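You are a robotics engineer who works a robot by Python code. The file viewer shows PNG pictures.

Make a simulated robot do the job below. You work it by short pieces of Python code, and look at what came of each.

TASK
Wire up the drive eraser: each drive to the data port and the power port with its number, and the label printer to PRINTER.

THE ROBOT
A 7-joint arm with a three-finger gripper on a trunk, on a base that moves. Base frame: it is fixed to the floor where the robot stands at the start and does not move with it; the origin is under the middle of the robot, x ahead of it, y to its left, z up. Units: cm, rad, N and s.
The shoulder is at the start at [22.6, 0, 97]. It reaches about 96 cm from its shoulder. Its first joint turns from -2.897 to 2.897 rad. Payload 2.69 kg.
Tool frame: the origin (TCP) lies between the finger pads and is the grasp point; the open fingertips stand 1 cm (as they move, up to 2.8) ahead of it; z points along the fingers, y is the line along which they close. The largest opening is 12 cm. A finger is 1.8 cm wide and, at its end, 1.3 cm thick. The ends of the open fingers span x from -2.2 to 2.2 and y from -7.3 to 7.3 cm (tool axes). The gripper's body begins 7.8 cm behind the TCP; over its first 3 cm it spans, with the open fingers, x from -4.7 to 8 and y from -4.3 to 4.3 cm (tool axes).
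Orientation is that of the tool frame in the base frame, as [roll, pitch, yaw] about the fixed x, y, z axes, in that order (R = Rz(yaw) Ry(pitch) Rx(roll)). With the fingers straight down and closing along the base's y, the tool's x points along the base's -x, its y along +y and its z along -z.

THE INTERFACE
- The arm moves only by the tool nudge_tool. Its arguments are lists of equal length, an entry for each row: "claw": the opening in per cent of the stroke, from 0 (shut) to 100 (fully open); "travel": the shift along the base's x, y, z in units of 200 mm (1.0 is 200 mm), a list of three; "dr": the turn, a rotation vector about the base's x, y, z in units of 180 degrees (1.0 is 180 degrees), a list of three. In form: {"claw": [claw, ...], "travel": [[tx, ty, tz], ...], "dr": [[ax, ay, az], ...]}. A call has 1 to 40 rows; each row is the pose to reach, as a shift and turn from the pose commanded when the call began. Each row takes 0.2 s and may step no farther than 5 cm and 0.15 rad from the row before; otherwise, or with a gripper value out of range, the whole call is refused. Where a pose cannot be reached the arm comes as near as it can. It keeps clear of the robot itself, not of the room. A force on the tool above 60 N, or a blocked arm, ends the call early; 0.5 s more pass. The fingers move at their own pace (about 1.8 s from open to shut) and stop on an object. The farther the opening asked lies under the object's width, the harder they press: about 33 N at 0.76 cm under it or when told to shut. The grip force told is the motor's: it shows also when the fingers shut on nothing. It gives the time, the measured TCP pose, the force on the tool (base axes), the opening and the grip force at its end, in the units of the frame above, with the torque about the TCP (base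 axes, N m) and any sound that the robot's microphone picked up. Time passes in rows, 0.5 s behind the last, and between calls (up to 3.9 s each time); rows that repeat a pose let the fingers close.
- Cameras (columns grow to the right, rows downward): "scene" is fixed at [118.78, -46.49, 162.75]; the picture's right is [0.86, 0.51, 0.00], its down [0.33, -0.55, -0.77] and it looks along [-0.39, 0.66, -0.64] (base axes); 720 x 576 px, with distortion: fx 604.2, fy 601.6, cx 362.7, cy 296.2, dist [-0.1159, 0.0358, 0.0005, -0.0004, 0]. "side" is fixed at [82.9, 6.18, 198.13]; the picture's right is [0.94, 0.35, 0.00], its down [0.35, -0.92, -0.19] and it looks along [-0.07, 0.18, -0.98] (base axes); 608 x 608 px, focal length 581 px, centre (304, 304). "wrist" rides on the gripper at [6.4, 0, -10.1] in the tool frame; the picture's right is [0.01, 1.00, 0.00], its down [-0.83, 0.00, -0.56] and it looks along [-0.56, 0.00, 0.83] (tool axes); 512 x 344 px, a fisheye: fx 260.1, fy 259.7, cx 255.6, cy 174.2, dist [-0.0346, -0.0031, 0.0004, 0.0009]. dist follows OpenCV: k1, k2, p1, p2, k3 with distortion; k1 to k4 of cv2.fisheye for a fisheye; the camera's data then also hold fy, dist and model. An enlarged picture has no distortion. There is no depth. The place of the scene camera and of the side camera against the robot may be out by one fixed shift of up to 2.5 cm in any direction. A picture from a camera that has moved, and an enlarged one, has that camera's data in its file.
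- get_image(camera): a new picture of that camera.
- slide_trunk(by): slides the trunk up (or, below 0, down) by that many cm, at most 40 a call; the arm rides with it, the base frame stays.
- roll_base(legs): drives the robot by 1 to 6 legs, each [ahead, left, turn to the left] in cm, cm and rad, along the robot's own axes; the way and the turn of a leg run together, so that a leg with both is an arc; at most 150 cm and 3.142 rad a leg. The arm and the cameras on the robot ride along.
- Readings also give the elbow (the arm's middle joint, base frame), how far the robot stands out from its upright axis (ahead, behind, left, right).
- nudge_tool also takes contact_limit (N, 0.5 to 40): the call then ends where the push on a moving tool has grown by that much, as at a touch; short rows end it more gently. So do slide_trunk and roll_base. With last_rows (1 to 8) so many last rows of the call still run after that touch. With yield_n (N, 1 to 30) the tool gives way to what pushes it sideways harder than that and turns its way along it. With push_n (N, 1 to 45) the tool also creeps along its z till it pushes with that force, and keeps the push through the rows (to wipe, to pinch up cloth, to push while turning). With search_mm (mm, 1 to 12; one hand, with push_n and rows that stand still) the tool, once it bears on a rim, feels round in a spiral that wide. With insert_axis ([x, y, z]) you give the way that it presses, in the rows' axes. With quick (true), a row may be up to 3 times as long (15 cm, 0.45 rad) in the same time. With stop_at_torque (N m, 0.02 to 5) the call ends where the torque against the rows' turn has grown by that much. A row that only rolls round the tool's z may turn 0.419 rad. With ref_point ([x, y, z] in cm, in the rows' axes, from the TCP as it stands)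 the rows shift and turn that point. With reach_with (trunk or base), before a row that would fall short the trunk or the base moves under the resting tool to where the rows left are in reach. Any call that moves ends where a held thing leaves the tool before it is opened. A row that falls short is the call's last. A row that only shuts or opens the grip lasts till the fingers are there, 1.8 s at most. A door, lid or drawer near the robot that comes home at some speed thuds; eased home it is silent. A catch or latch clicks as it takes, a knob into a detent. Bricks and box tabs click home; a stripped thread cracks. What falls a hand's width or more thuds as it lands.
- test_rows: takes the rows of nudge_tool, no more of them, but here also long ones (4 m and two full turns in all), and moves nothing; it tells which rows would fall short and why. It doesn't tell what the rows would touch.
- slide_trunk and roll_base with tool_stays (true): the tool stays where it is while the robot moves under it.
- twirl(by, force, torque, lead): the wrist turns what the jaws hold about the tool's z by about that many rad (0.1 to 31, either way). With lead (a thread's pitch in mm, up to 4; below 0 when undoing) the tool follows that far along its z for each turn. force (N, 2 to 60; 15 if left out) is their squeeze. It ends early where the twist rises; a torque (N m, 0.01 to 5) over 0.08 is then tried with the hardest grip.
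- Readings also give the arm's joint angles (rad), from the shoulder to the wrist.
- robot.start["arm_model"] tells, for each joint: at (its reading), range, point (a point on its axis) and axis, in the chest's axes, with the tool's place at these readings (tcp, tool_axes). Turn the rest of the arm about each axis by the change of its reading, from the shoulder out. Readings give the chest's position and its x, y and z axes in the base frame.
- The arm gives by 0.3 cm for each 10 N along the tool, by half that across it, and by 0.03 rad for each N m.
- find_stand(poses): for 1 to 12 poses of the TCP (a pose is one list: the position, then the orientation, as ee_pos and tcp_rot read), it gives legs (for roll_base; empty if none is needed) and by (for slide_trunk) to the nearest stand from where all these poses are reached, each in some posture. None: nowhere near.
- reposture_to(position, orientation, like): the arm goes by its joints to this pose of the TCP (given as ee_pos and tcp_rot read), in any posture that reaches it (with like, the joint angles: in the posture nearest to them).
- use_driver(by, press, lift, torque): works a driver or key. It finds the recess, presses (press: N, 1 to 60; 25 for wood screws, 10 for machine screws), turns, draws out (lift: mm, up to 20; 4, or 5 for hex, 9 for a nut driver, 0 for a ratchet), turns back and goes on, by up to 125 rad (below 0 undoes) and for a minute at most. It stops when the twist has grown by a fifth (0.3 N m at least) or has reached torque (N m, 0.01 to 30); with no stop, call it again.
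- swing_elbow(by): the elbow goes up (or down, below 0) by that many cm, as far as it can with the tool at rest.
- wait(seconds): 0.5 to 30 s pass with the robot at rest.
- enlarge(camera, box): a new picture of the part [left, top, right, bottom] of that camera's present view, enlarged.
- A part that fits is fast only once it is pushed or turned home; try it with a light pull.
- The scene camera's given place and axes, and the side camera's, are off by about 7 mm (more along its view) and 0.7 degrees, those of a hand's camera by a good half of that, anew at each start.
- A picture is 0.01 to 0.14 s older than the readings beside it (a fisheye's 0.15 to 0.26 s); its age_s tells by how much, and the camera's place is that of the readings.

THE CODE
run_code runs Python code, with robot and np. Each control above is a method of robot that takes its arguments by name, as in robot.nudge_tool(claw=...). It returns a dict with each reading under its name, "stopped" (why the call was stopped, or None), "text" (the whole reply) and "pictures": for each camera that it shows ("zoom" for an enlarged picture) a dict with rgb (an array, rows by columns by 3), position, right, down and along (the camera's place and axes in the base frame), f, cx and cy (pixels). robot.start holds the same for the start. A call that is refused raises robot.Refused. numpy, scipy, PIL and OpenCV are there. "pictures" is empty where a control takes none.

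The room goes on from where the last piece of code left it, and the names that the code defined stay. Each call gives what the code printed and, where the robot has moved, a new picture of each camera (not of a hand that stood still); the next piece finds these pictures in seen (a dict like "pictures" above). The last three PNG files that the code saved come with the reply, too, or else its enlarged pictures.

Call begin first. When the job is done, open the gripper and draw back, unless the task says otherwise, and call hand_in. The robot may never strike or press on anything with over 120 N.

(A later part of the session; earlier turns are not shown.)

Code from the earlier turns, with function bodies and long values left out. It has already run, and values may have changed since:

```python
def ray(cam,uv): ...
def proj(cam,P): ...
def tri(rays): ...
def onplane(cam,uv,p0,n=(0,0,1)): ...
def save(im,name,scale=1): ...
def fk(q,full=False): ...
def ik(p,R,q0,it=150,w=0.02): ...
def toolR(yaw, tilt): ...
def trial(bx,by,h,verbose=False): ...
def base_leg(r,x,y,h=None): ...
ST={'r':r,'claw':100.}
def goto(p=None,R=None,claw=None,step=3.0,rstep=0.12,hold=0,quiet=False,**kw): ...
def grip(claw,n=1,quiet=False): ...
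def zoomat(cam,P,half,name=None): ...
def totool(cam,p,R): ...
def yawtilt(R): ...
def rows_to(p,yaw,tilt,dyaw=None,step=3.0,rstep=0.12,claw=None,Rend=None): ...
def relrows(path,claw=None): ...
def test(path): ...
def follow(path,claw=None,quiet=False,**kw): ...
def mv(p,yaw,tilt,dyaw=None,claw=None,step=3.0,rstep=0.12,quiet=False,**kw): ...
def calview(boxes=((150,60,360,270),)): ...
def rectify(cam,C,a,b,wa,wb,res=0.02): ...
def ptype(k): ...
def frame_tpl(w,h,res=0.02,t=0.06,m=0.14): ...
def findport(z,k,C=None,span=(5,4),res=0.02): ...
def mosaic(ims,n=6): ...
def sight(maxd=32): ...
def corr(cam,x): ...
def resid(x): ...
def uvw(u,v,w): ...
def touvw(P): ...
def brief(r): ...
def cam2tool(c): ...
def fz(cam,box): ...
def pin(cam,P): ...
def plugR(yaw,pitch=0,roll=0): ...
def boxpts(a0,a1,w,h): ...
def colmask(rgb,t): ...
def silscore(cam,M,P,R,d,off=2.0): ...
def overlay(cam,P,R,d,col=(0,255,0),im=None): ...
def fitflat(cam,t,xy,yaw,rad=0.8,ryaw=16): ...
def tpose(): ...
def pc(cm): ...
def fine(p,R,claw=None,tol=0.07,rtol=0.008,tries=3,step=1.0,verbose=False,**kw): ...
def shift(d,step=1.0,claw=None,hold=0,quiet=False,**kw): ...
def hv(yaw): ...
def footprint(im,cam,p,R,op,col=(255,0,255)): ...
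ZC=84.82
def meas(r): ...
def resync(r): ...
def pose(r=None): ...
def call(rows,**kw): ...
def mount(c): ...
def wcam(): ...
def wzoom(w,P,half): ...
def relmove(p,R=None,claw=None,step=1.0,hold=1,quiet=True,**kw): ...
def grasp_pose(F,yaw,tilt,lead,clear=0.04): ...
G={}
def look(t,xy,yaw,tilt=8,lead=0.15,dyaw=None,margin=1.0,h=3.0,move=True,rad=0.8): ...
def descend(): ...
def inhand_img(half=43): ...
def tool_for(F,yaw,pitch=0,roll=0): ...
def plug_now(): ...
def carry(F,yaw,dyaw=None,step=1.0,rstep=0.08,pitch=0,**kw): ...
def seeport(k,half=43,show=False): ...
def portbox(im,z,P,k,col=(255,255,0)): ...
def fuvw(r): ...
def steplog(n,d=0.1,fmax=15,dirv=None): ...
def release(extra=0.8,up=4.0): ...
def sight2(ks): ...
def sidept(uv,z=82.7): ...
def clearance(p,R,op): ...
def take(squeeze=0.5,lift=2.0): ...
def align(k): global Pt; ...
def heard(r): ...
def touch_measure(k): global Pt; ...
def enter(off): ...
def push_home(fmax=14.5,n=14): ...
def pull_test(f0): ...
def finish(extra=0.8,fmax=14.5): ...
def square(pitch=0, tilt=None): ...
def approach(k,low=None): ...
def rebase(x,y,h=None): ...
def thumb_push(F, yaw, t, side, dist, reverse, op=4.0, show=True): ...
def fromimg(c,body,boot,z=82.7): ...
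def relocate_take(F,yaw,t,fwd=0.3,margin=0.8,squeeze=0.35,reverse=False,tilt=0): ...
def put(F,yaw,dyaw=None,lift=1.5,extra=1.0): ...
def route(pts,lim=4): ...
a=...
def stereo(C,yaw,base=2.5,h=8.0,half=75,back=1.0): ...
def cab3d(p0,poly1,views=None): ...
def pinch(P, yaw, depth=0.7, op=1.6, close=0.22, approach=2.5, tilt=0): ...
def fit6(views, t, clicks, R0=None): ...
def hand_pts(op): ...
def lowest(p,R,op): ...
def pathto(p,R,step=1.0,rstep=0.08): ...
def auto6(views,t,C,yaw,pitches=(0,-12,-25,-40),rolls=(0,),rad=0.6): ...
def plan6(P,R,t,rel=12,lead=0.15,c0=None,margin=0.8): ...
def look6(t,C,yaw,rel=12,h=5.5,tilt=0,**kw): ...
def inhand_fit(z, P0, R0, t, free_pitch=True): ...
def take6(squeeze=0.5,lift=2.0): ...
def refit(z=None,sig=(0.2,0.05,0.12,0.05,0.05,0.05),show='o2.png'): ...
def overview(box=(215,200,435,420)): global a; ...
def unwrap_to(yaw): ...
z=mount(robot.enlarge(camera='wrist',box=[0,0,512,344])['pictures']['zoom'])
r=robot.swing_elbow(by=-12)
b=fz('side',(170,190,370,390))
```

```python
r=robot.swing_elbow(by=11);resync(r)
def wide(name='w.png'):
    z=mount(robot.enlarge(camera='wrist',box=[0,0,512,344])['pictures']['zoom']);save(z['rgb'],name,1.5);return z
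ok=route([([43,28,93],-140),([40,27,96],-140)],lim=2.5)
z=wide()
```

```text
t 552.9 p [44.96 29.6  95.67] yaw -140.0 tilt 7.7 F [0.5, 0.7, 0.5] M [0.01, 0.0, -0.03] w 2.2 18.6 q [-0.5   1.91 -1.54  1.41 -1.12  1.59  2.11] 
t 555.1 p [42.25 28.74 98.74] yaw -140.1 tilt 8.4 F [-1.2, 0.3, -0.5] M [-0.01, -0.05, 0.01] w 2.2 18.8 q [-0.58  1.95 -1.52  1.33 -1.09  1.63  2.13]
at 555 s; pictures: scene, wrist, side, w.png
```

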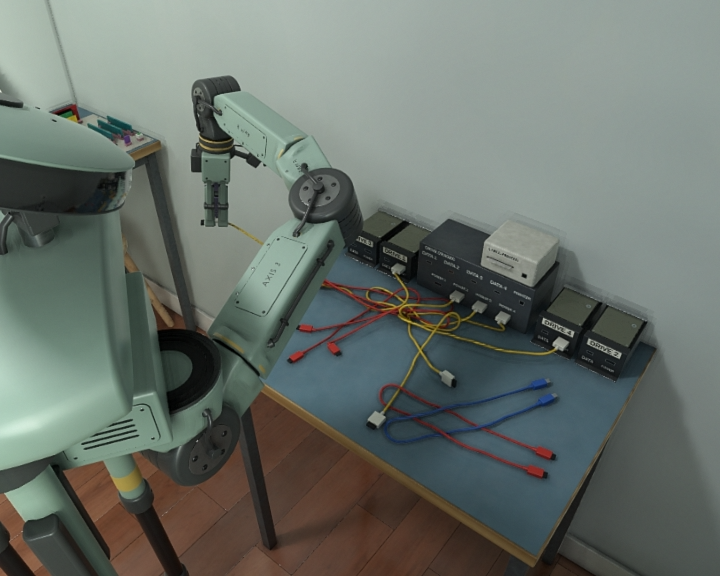

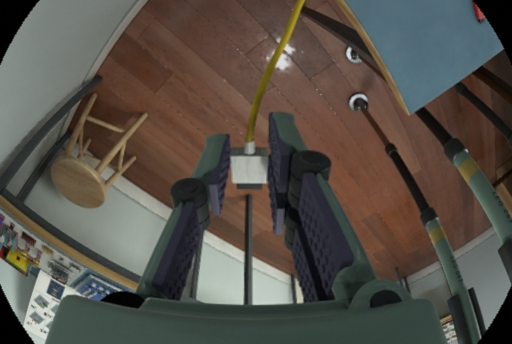

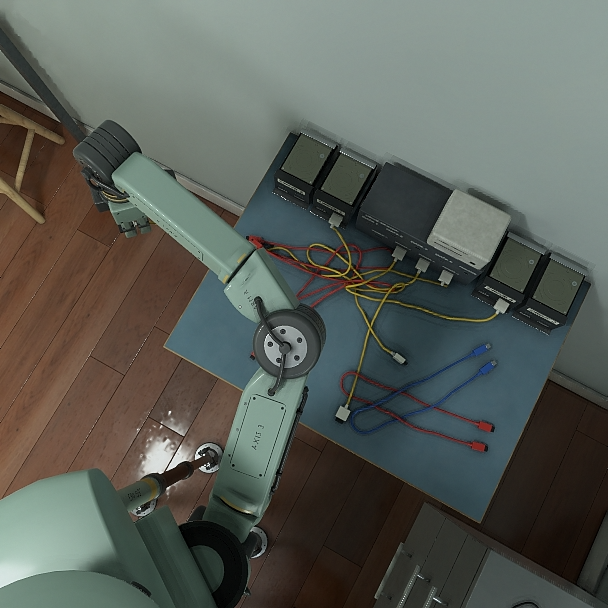

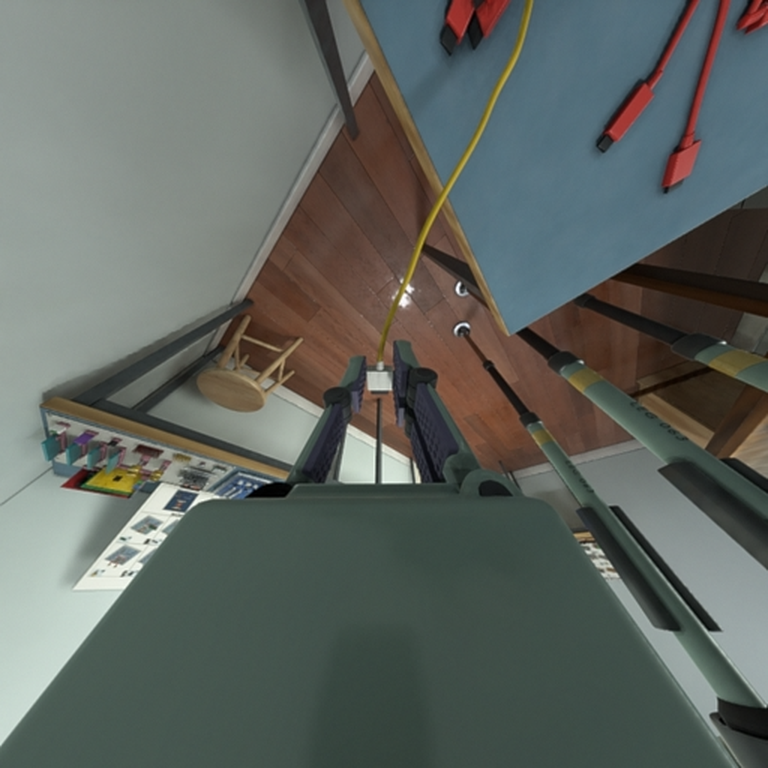

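```python
r=robot.swing_elbow(by=-16);resync(r);print(r['elbow'])
b=fz('side',(225,200,345,320));c=fz('scene',(290,240,410,340))
```

```text
[73.85, 18.66, 104.52]
at 556 s; pictures: scene, wrist, side, 856_zoom.png, 857_zoom.png
```

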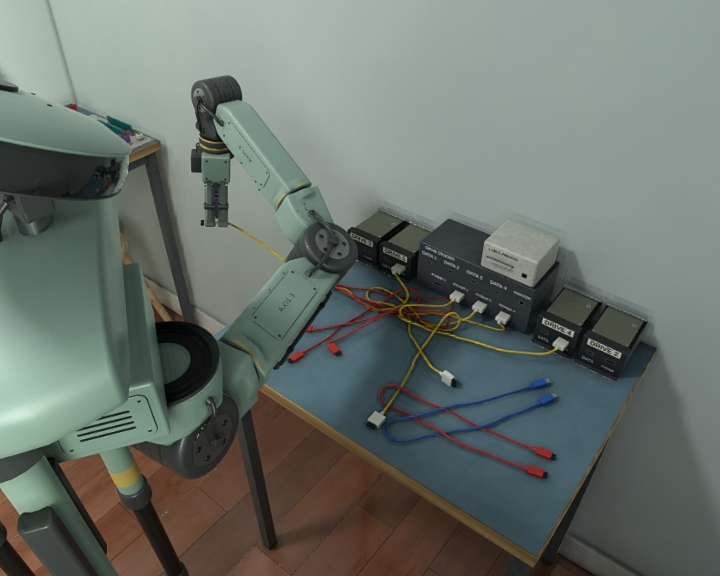

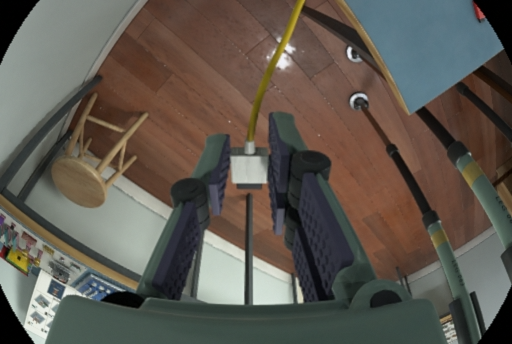

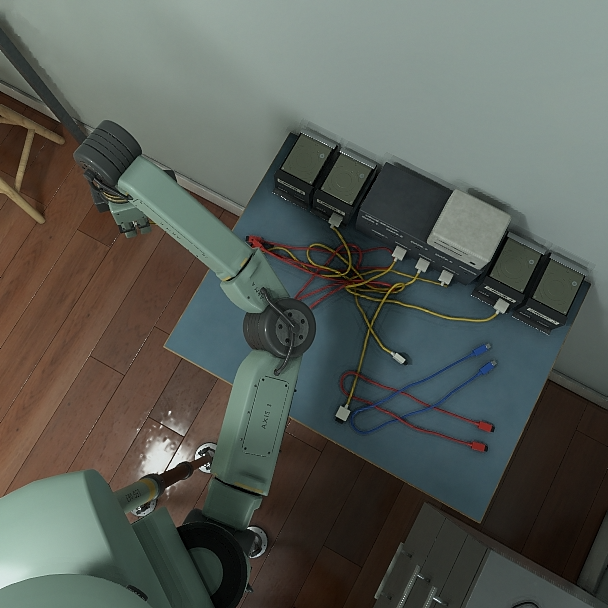

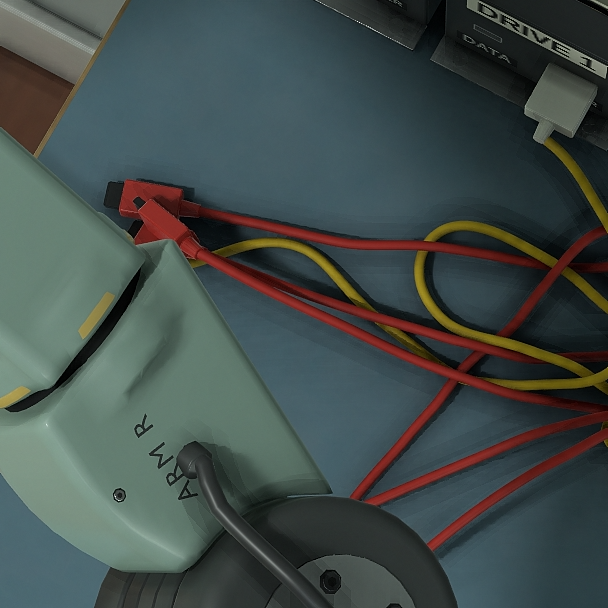

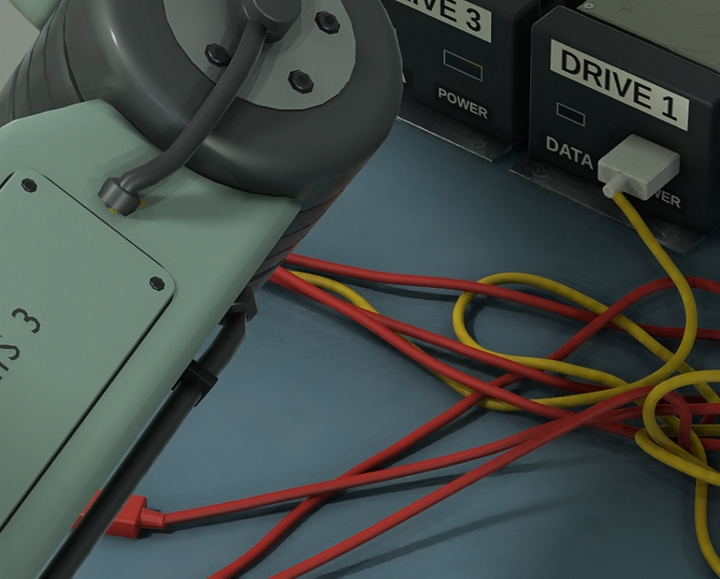

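```python
r=robot.swing_elbow(by=14);resync(r)
ok=route([([44,22,92],-140),([52,19,86],-135)],lim=2.5)
put(np.array([55.6,19.5,0]),-130,lift=0.3)
overview((190,190,430,430))
```

```text
t 562.5 p [46.2  23.86 94.39] yaw -140.3 tilt 8.3 F [0.4, -0.2, -0.5] M [0.02, 0.02, -0.03] w 2.2 19.5 q [-0.39  1.9  -1.5   1.69 -1.13  1.5   2.26] 
t 567.0 p [54.02 21.   88.66] yaw -134.9 tilt 8.0 F [0.7, 0.2, -0.2] M [-0.02, -0.05, 0.01] w 2.2 19.4 q [-0.17  1.82 -1.52  1.95 -1.2   1.44  2.19] 
t 570.0 p [57.53 21.43 85.44] yaw -130.0 tilt 8.0 F [-0.4, -0.1, 0.3] M [0.04, -0.02, 0.02] w 2.2 18.9 q [-0.08  1.78 -1.57  2.   -1.26  1.42  2.06] 
t 571.3 p [57.32 21.43 85.12] yaw -130.1 tilt 8.0 F [-0.6, 0.3, 0.0] M [0.0, 0.01, -0.03] w 2.2 18.6 q [-0.09  1.77 -1.58  2.   -1.27  1.42  2.06] STOP: stopped in row 3: the force on the tool changed by as much as was asked; the commanded pose now lies on the row's line, as far along as the tool got
at 581 s; pictures: scene, wrist, side, ov.png
```

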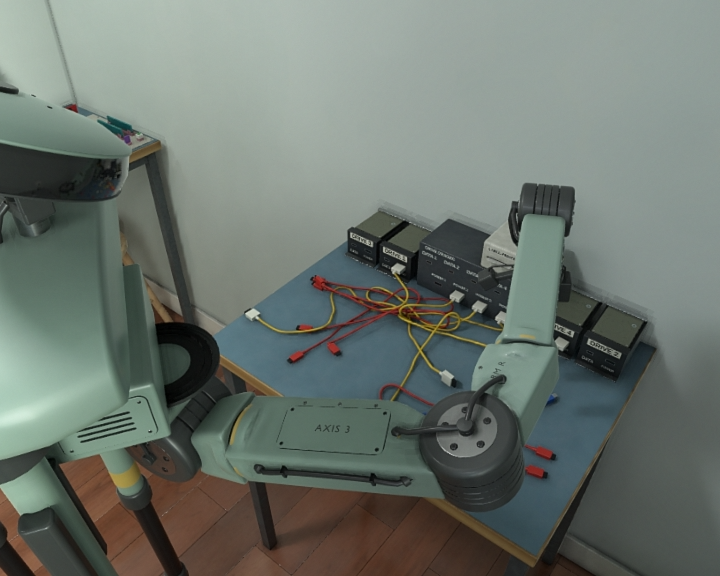

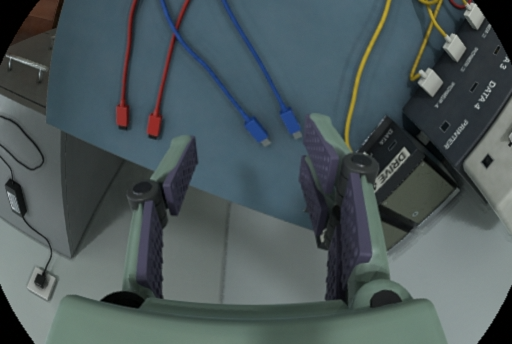

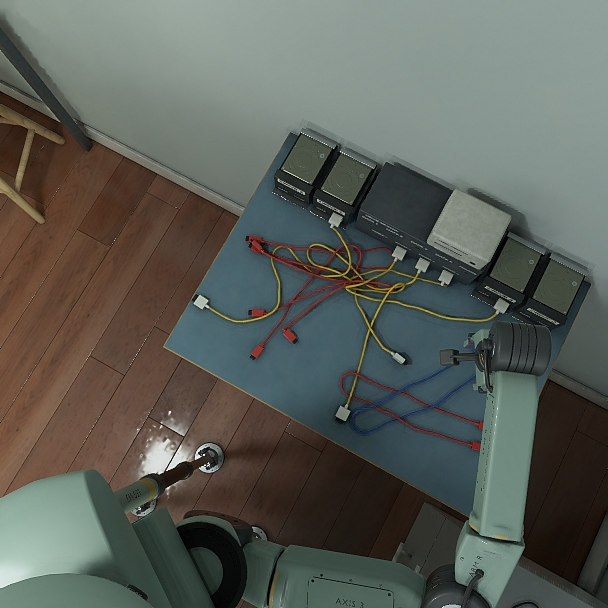

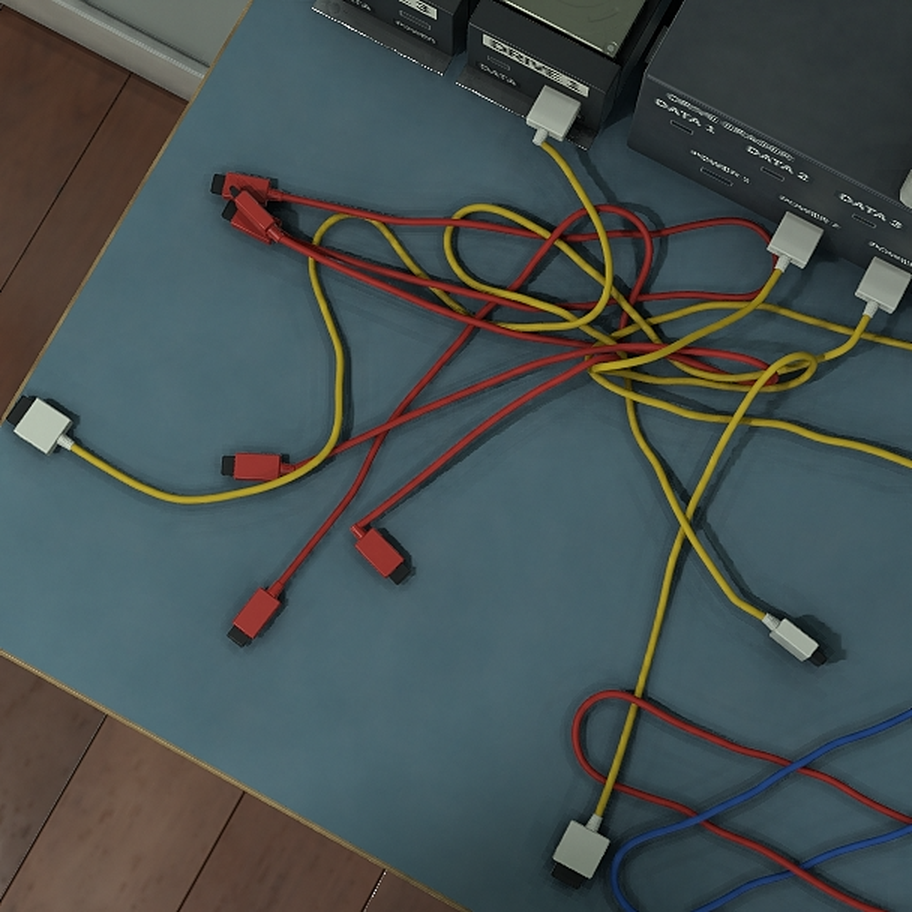

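```python
def ovpt(uv,z=82.6):return onplane(a,(uv[0]/1.5,uv[1]/1.5),z)
def ovdir(uv0,uv1):
    d=ovpt(uv1)-ovpt(uv0);return np.degrees(np.arctan2(d[1],d[0]))
P=ovpt((728,583),83.0);yd=ovdir((712,562),(748,603));print(P,yd,ovpt((685,520)),ovpt((795,640)))
mv(P+[0,0,10],yd,0,dyaw=unwrap_to(yd),claw=pc(6),quiet=True)
P[2]=82.2
if pinch(P,yd,depth=0.5,op=2.2):
    shift([0,0,2.5],quiet=True)
    mv([88,20,88],-70,0,step=1,contact_limit=3)
    mv([83.5,20.5,87.5],-85,0,step=1,contact_limit=3)
    mv([82.5,20.8,ZC+0.15],-88,0,step=0.5,contact_limit=3)
    grip(pc(1.6),3,True);shift([0,0,4],quiet=True)
    c0,y0=fromimg(a,(581/1.5,848/1.5),(594/1.5,822/1.5));print(c0,y0)
    look('Y',c0,y0,tilt=8,lead=0.2,margin=0.8)
```

```text
[91.979 25.387 83.   ] -29.291155608192042 [88.837 27.802 82.6  ] [96.223 23.863 82.6  ]
t 587.1 p [92.03 25.35 84.87] yaw -29.2 tilt 0.1 F [0.4, -0.1, -0.3] M [0.01, 0.01, -0.03] w 2.24 0.1 q [ 0.64  1.74 -1.56  1.97 -1.41  1.52 -0.43] 
t 588.7 p [92.04 25.35 84.85] yaw -29.2 tilt 0.1 F [0.16, -0.05, 0.05] M [0.01, 0.0, 0.0] w 0.2 33.0 q [ 0.64  1.74 -1.56  1.97 -1.41  1.52 -0.43] 
t 593.2 p [87.83 20.01 88.2 ] yaw -70.2 tilt -0.1 F [0.2, 0.5, -0.5] M [0.02, -0.02, -0.01] w 0.2 33.0 q [ 0.71  1.86 -1.49  2.17 -1.28  1.46  0.41] 
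t 595.4 p [83.57 20.33 87.31] yaw -84.9 tilt 0.1 F [0.5, 0.4, 0.3] M [0.0, -0.01, 0.0] w 0.17 33.3 q [ 0.61  1.91 -1.53  2.2  -1.28  1.41  0.78] 
t 596.9 p [83.14 20.75 86.3 ] yaw -86.6 tilt -0.1 F [0.6, 0.5, 1.0] M [-0.03, 0.04, -0.01] w 0.17 32.4 q [ 0.59  1.9  -1.56  2.2  -1.3   1.39  0.82] STOP: stopped in row 5: the force on the tool changed by as much as was asked; the commanded pose now lies on the row's line, as far along as the tool got
[89.397 10.051 82.7  ] -97.17241399223089
plug [89.241  9.066 82.38 ] yaw -98.7 score 0.75 q [ 0.89  1.86 -1.45  2.31 -1.18  1.56  0.84]
at 602 s; pictures: scene, wrist, side, p.png, o.png
```

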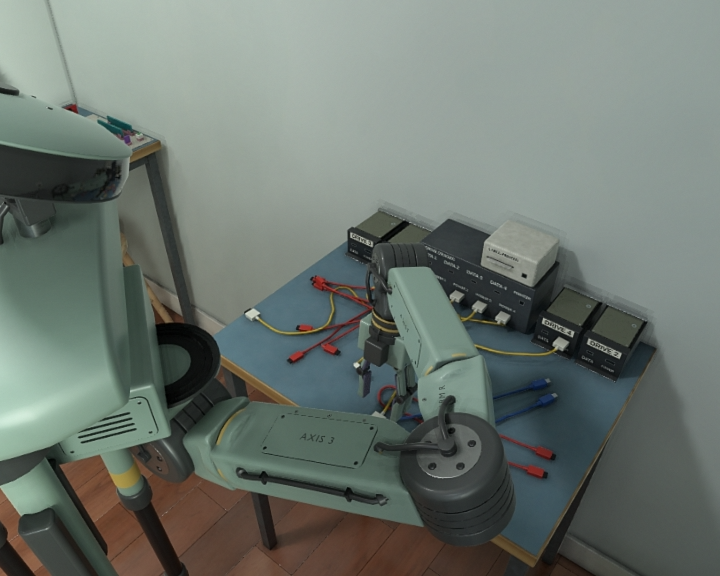

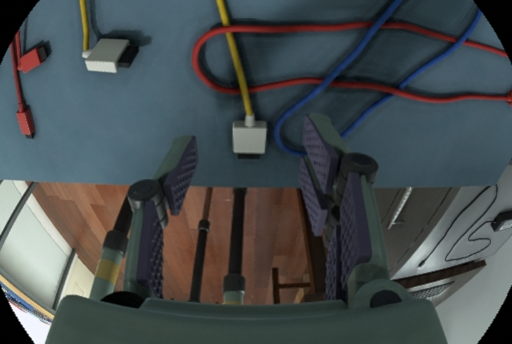

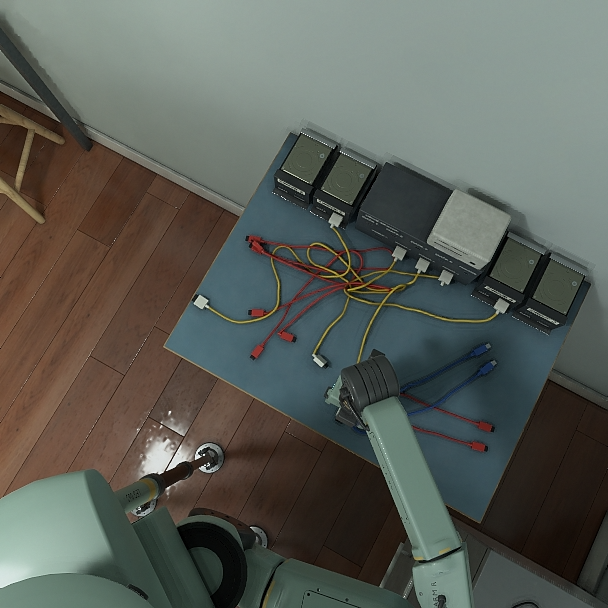

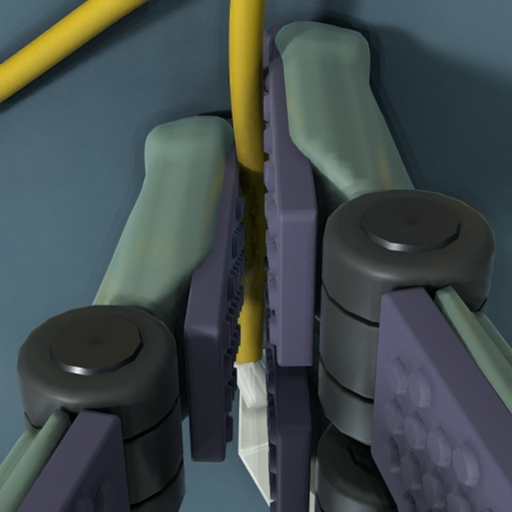

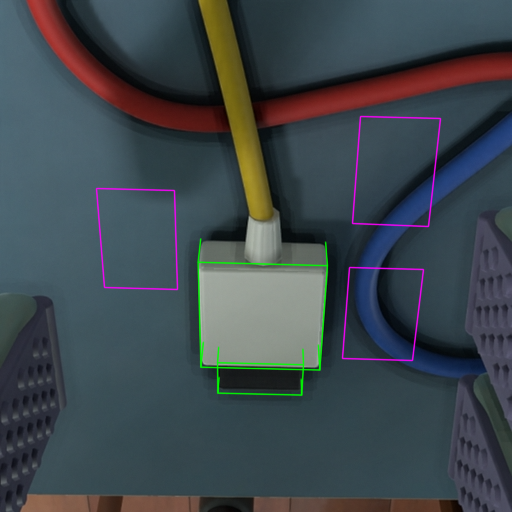

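```python
w=ST['w'];print(onplane(w,(229,29),82.4),onplane(w,(242,88),82.4))
mv([90,25,92],-85,0,claw=pc(6),quiet=True);grip(pc(6),2,True)
w=wcam();z=wzoom(w,[89,22,82.3],100)
```

```text
[89.218 17.735 82.4  ] [89.422 13.891 82.4  ]
at 604 s; pictures: scene, wrist, side, 892_zoom.png
```

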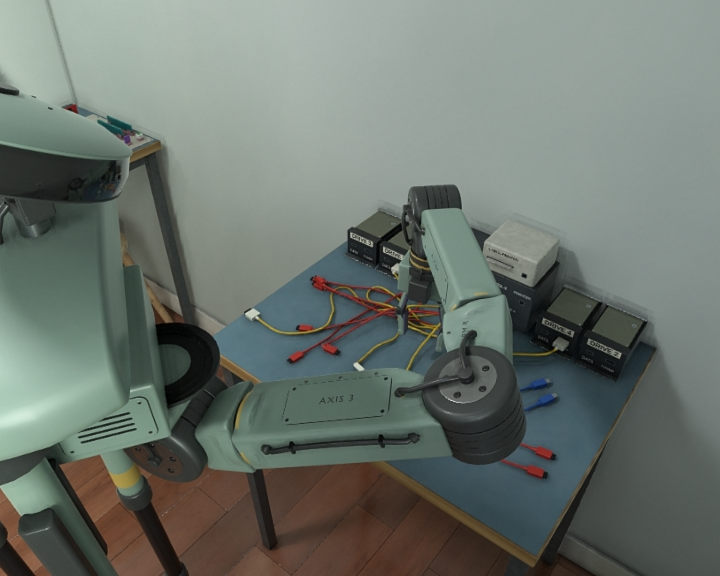

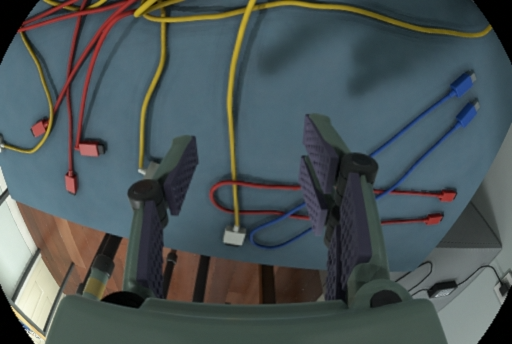

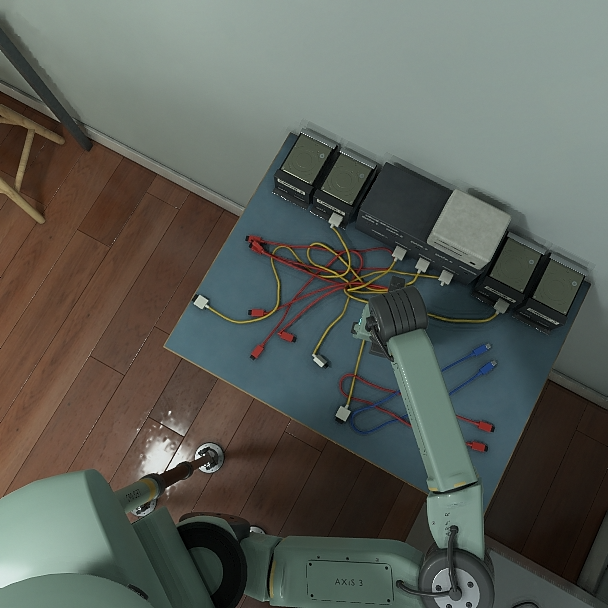

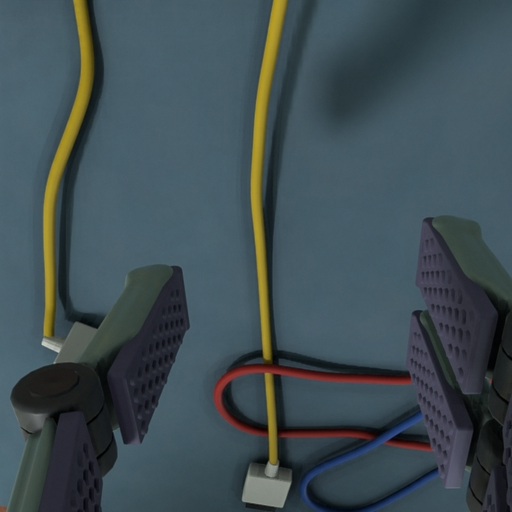

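```python
P=onplane(z,(262,285),82.25);print(P)
if pinch(P,-86,depth=0.5,op=1.8):
    p,R=pose()
    mv(p+[1.0,5.5,0.3],-90,0,step=0.5,contact_limit=2.5)
    save(wzoom(wcam(),[89.5,17,82.5],80)['rgb'],'p1.png')
    mv(p+[6,9,0.5],-110,0,step=0.5,contact_limit=2.5)
    b=fz('side',(300,290,450,440));save(b['rgb'],'b.png')
```

```text
[88.644 21.701 82.25 ]
t 607.4 p [88.69 21.53 84.97] yaw -86.1 tilt 0.3 F [-0.3, 0.1, -0.2] M [0.0, -0.02, 0.01] w 1.75 0.1 q [ 0.67  1.8  -1.56  2.13 -1.37  1.47  0.68] 
t 609.0 p [88.69 21.53 85.02] yaw -86.3 tilt 0.3 F [-0.01, 0.15, -0.09] M [-0.02, 0.0, -0.01] w 0.02 26.7 q [ 0.67  1.8  -1.56  2.13 -1.37  1.47  0.68] 
t 611.8 p [89.69 27.   85.35] yaw -89.8 tilt 0.2 F [0.3, -0.2, 0.3] M [-0.03, -0.01, -0.01] w 0.02 26.7 q [ 0.56  1.79 -1.58  1.94 -1.36  1.48  0.66] 
t 614.9 p [94.72 30.68 85.54] yaw -110.2 tilt -0.4 F [0.2, 0.4, -0.1] M [0.0, 0.04, 0.02] w 0.02 27.0 q [ 0.54  1.8  -1.62  1.76 -1.36  1.48  0.86]
at 615 s; pictures: scene, wrist, side, p.png, p1.png, b.png
```

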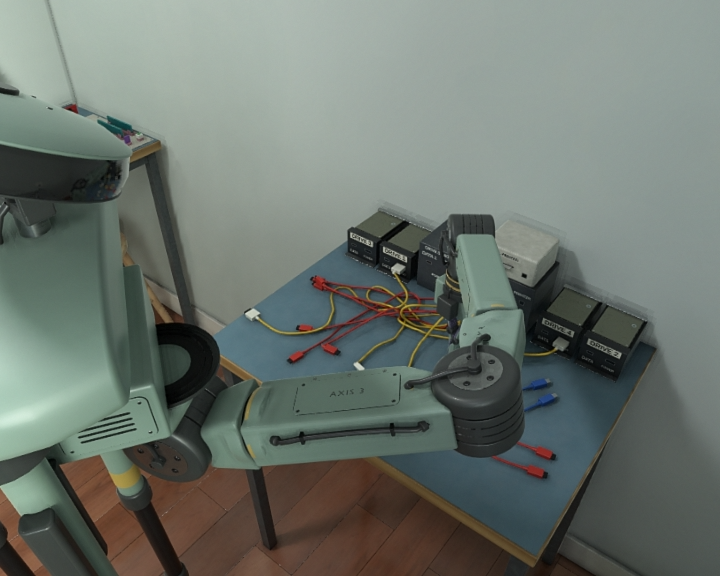

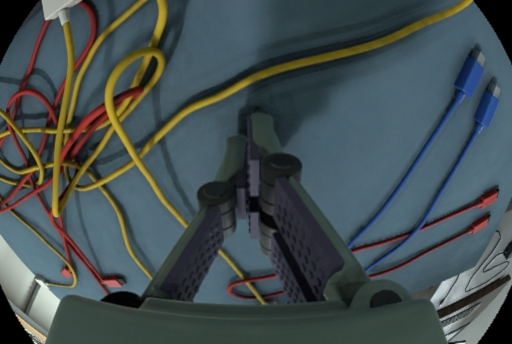

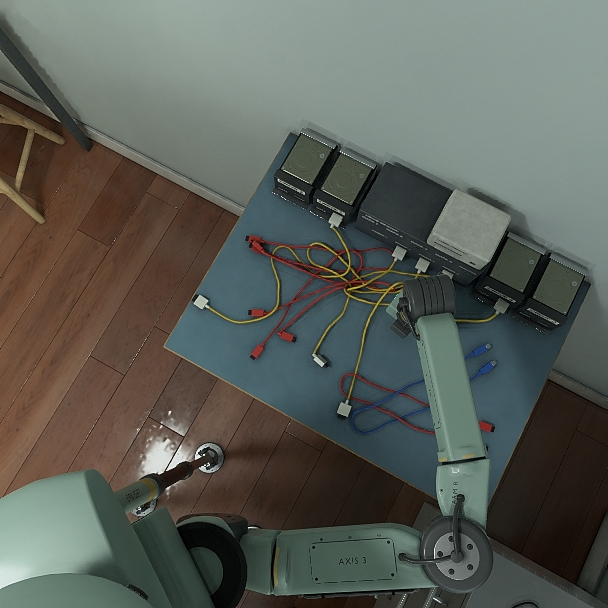

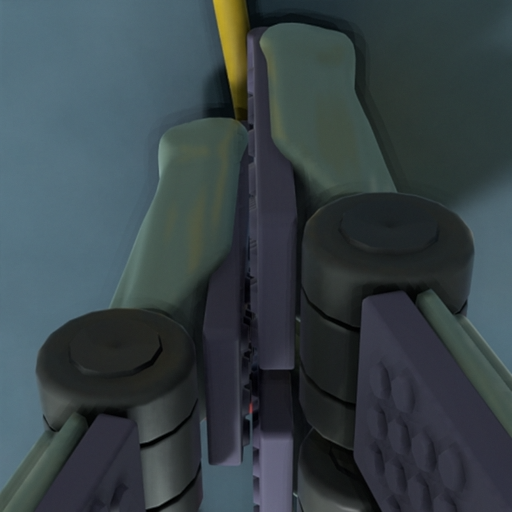

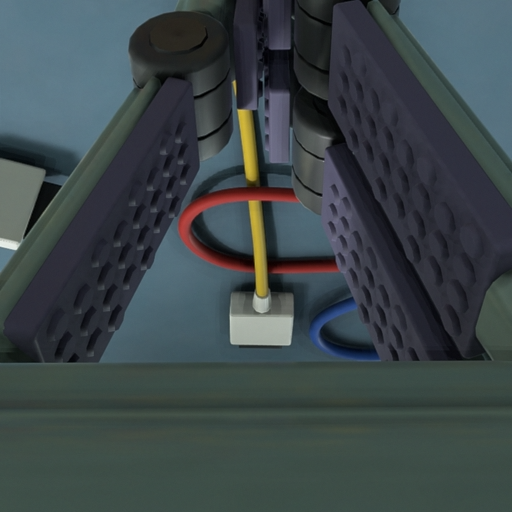

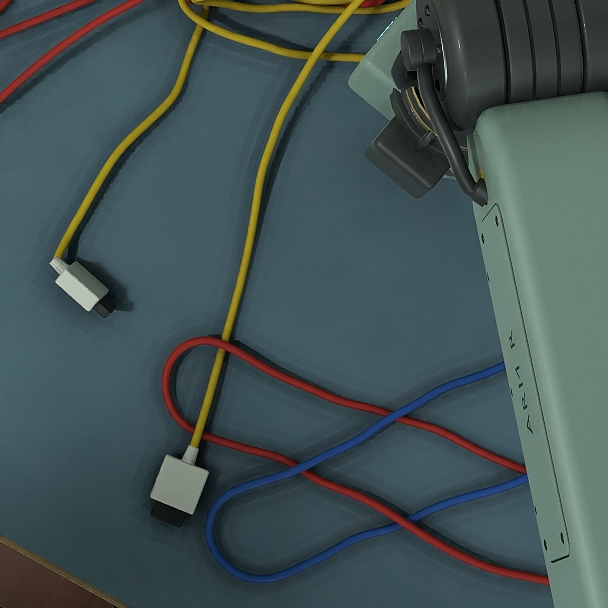

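```python
def pinch_low(P,yaw,op=1.4,close=0.0,approach=3.0):
    R=toolR(np.radians(yaw),0);p=np.r_[P[:2],ZC]
    mv(p+[0,0,approach],yaw,0,claw=pc(op),dyaw=unwrap_to(yaw),quiet=True);grip(pc(op),4,True)
    relmove(p+[0,0,0.5],R,step=0.4,contact_limit=4)
    r=relmove(p-[0,0,0.35],R,step=0.08,contact_limit=2.5,quiet=True)
    if pose()[0][2]-ZC>0.3:print('stopped high');return False
    grip(pc(0.7),2,True)
    r=shift([0,0,-0.25],step=0.05,contact_limit=2,quiet=True)
    r=grip(pc(close),4)
    return r['gripper_width']>0.1
shift([0,0,4],quiet=True)
P=onplane(b,(241,285),82.25);print(P)
if pinch_low(P,-84):
    p,R=pose()
    mv(p+[1.0,5.5,0.4],-90,0,step=0.5,contact_limit=2.5)
    save(wzoom(wcam(),[89.5,19,82.5],80)['rgb'],'p1.png')
    mv(p+[6,9,0.6],-110,0,step=0.5,contact_limit=2.5)
    b=fz('side',(300,290,450,440));save(b['rgb'],'b.png')
```

```text
[89.048 20.826 82.25 ]
t 622.3 p [89.08 20.71 84.85] yaw -84.0 tilt -0.3 F [-0.7, 0.1, -0.4] M [0.02, 0.0, -0.03] w 1.39 0.1 q [ 0.7   1.78 -1.55  2.16 -1.39  1.47  0.65] STOP: stopped in row 8: the force on the tool changed by as much as was asked; the commanded pose now lies on the row's line, as far along as the tool got
t 625.3 p [89.02 20.81 84.88] yaw -84.0 tilt -0.3 F [-0.7, -0.6, 0.0] M [-0.01, 0.03, 0.0] w 0.6 0.0 q [ 0.71  1.78 -1.56  2.16 -1.39  1.46  0.65] STOP: stopped in row 5: the force on the tool changed by as much as was asked; the commanded pose now lies on the row's line, as far along as the tool got
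t 626.7 p [88.95 20.79 84.93] yaw -84.0 tilt 0.1 F [0.11, 0.0, 0.33] M [0.0, -0.01, 0.02] w 0.01 32.4 q [ 0.7   1.78 -1.56  2.16 -1.39  1.47  0.65]
at 627 s; pictures: scene, wrist, side
```

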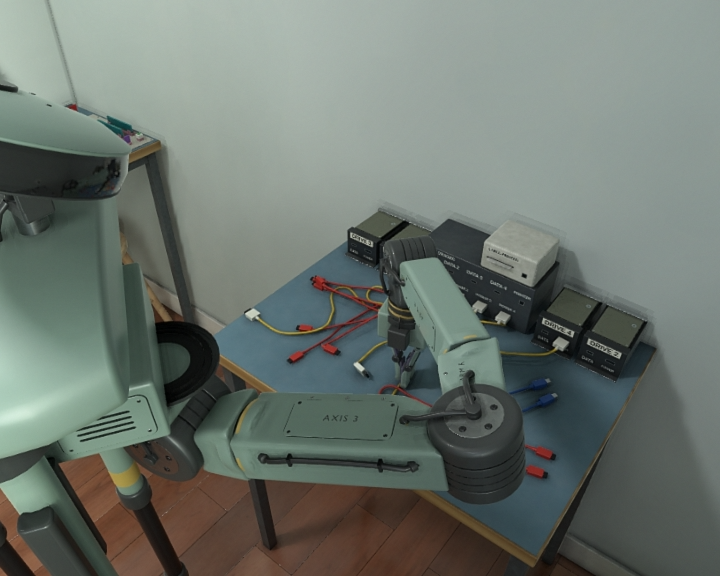

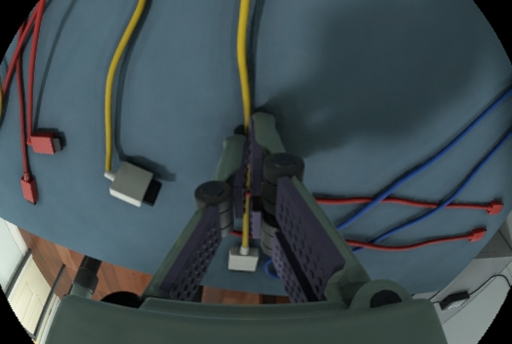

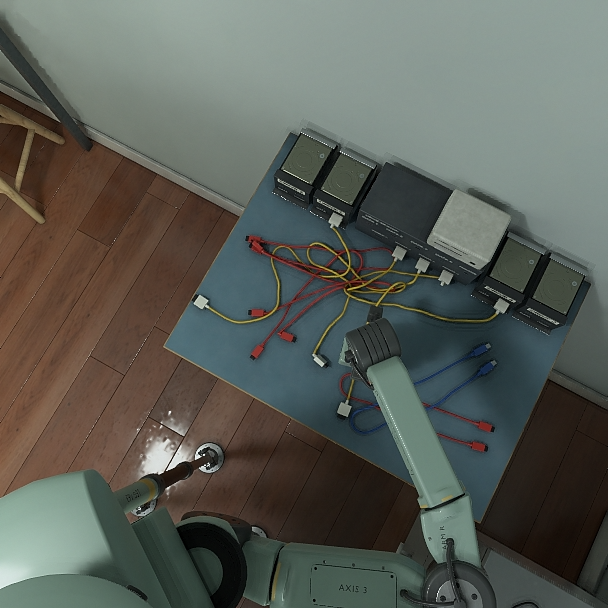

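```python
a1=inhand_img(70)['rgb']
shift([0,0,1.5],step=0.3)
a2=inhand_img(70)['rgb'];save(np.hstack([a1,a2]),'p.png')
```

```text
t 628.0 p [88.86 20.87 86.47] yaw -84.0 tilt 0.1 F [-0.5, 0.2, -1.3] M [0.03, -0.02, -0.01] w 0.01 32.6 q [ 0.7   1.8  -1.52  2.15 -1.35  1.49  0.64]
at 628 s; pictures: scene, wrist, side, p.png
```

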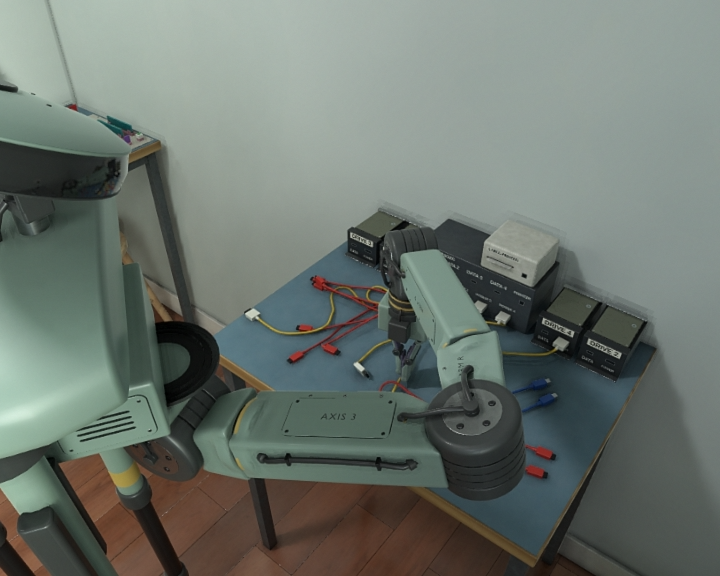

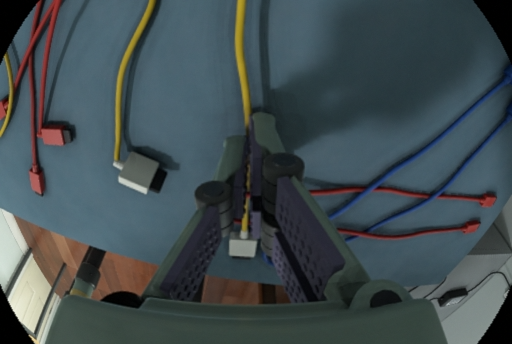

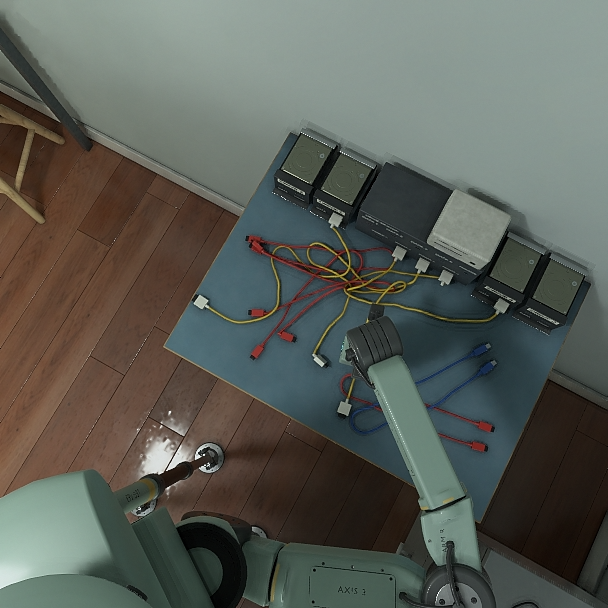

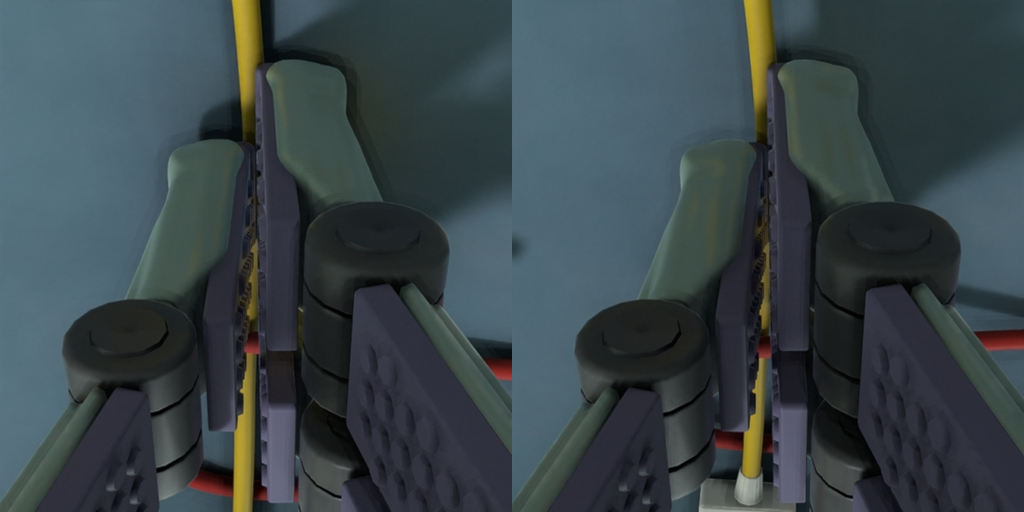

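```python
p,R=pose()
mv(p+[1.0,5.0,0],-90,0,step=0.5,contact_limit=2.5)
save(wzoom(wcam(),[89.5,19,82.5],80)['rgb'],'p1.png')
mv(p+[6,9,0],-110,0,step=0.5,contact_limit=2.5)
b=fz('side',(300,290,450,440));save(b['rgb'],'b.png')
save(wzoom(wcam(),[91,21,82.5],100)['rgb'],'p2.png')
```

```text
t 630.7 p [89.99 25.76 86.36] yaw -90.1 tilt -0.1 F [0.1, -0.9, -0.8] M [0.01, 0.01, -0.02] w 0.01 32.7 q [ 0.61  1.79 -1.56  1.98 -1.35  1.49  0.66] 
t 633.7 p [94.92 29.85 86.51] yaw -110.0 tilt 0.0 F [0.3, 0.2, 0.2] M [0.03, -0.01, 0.02] w 0.01 32.6 q [ 0.56  1.8  -1.61  1.77 -1.35  1.49  0.85]
at 634 s; pictures: scene, wrist, side, p1.png, b.png, p2.png
```

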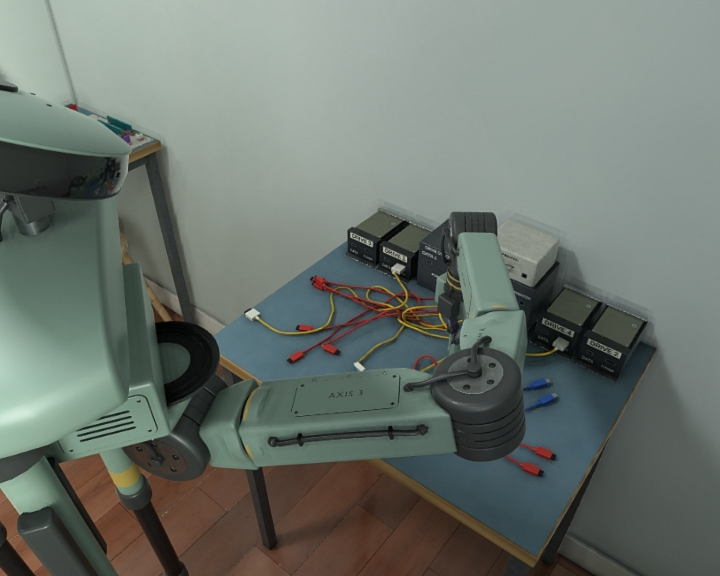

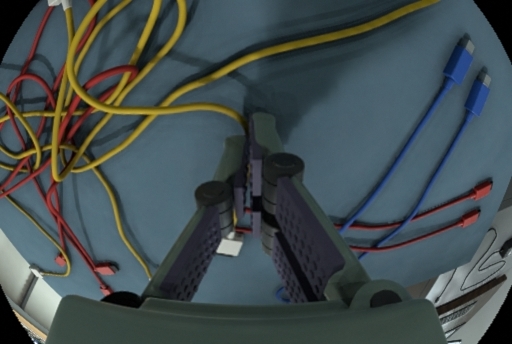

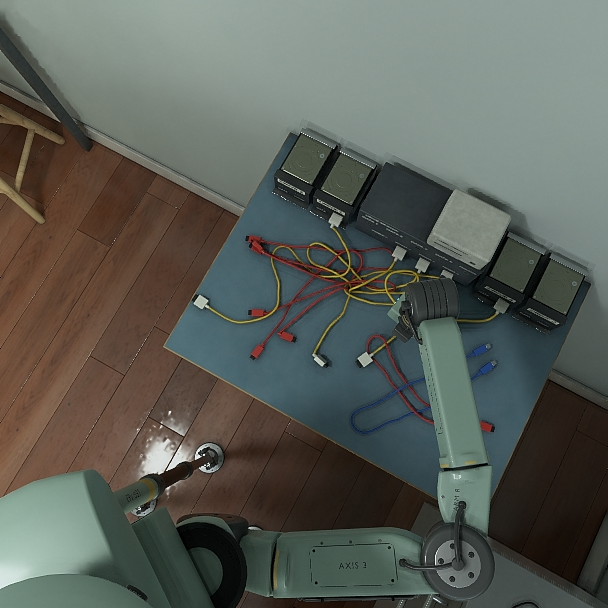

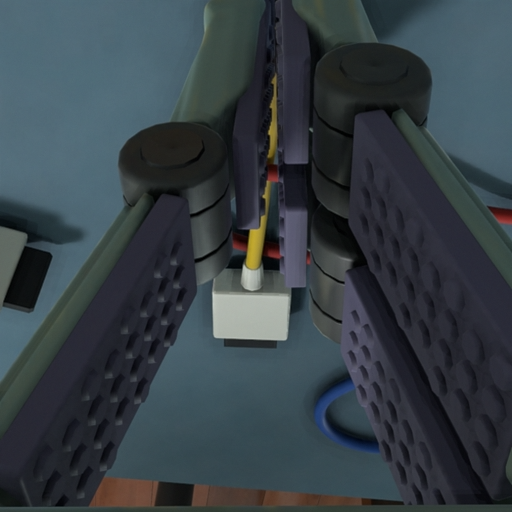

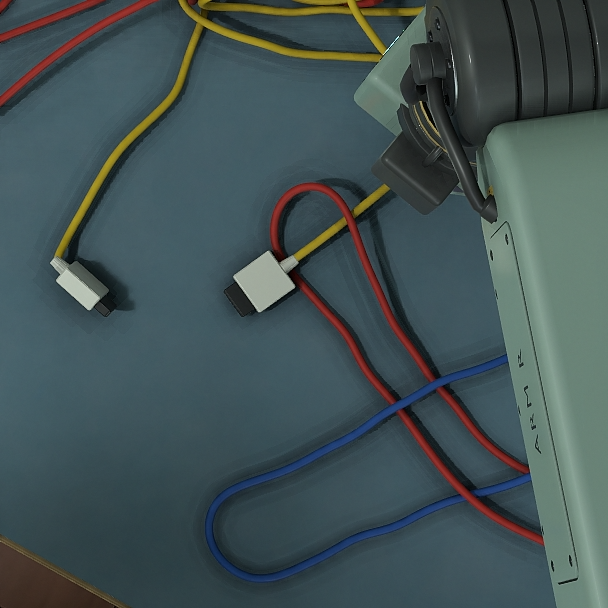

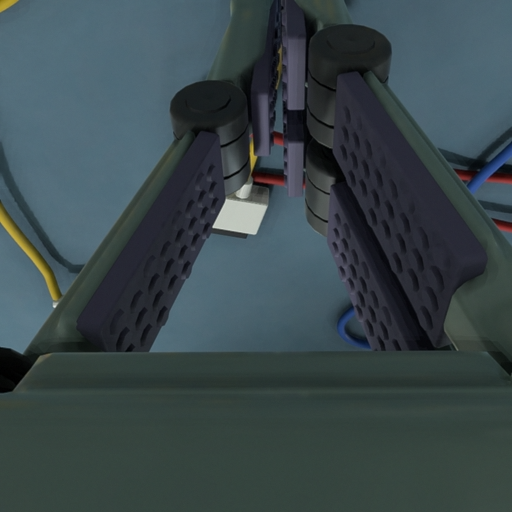

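```python
pa=rows_to([93.5,28.5,91],np.radians(-112),np.radians(-35),step=0.6,rstep=0.06);print(test(pa)['text'])
follow(pa,contact_limit=2.5)
pa=rows_to([92,26,97],np.radians(-112),np.radians(-62),step=0.6,rstep=0.06);t=test(pa);print(t['text'])
if 'every' in t['text']:follow(pa,contact_limit=2.5)
save(wzoom(wcam(),[91,24,85],110)['rgb'],'p2.png')
```

```text
every row is in reach
t 636.2 p [93.9  28.86 90.11] yaw -111.1 tilt -27.6 F [0.2, 1.2, 0.1] M [0.02, -0.04, 0.03] w 0.01 27.1 q [ 0.78  1.88 -1.52  2.2  -1.74  1.22  1.18] STOP: stopped in row 11: the held thing left the tool; the commanded pose is now the measured one
would fall short: row 12, 13 (row 12: joint 4 at its end (1 is at the shoulder); short by 0.7 cm and 0.052 rad; the last pose is in reach with the trunk moved by -10.0 cm; with reach_with the robot looks for a place from which the rows are in reach)
at 636 s; pictures: scene, wrist, side, p2.png
```

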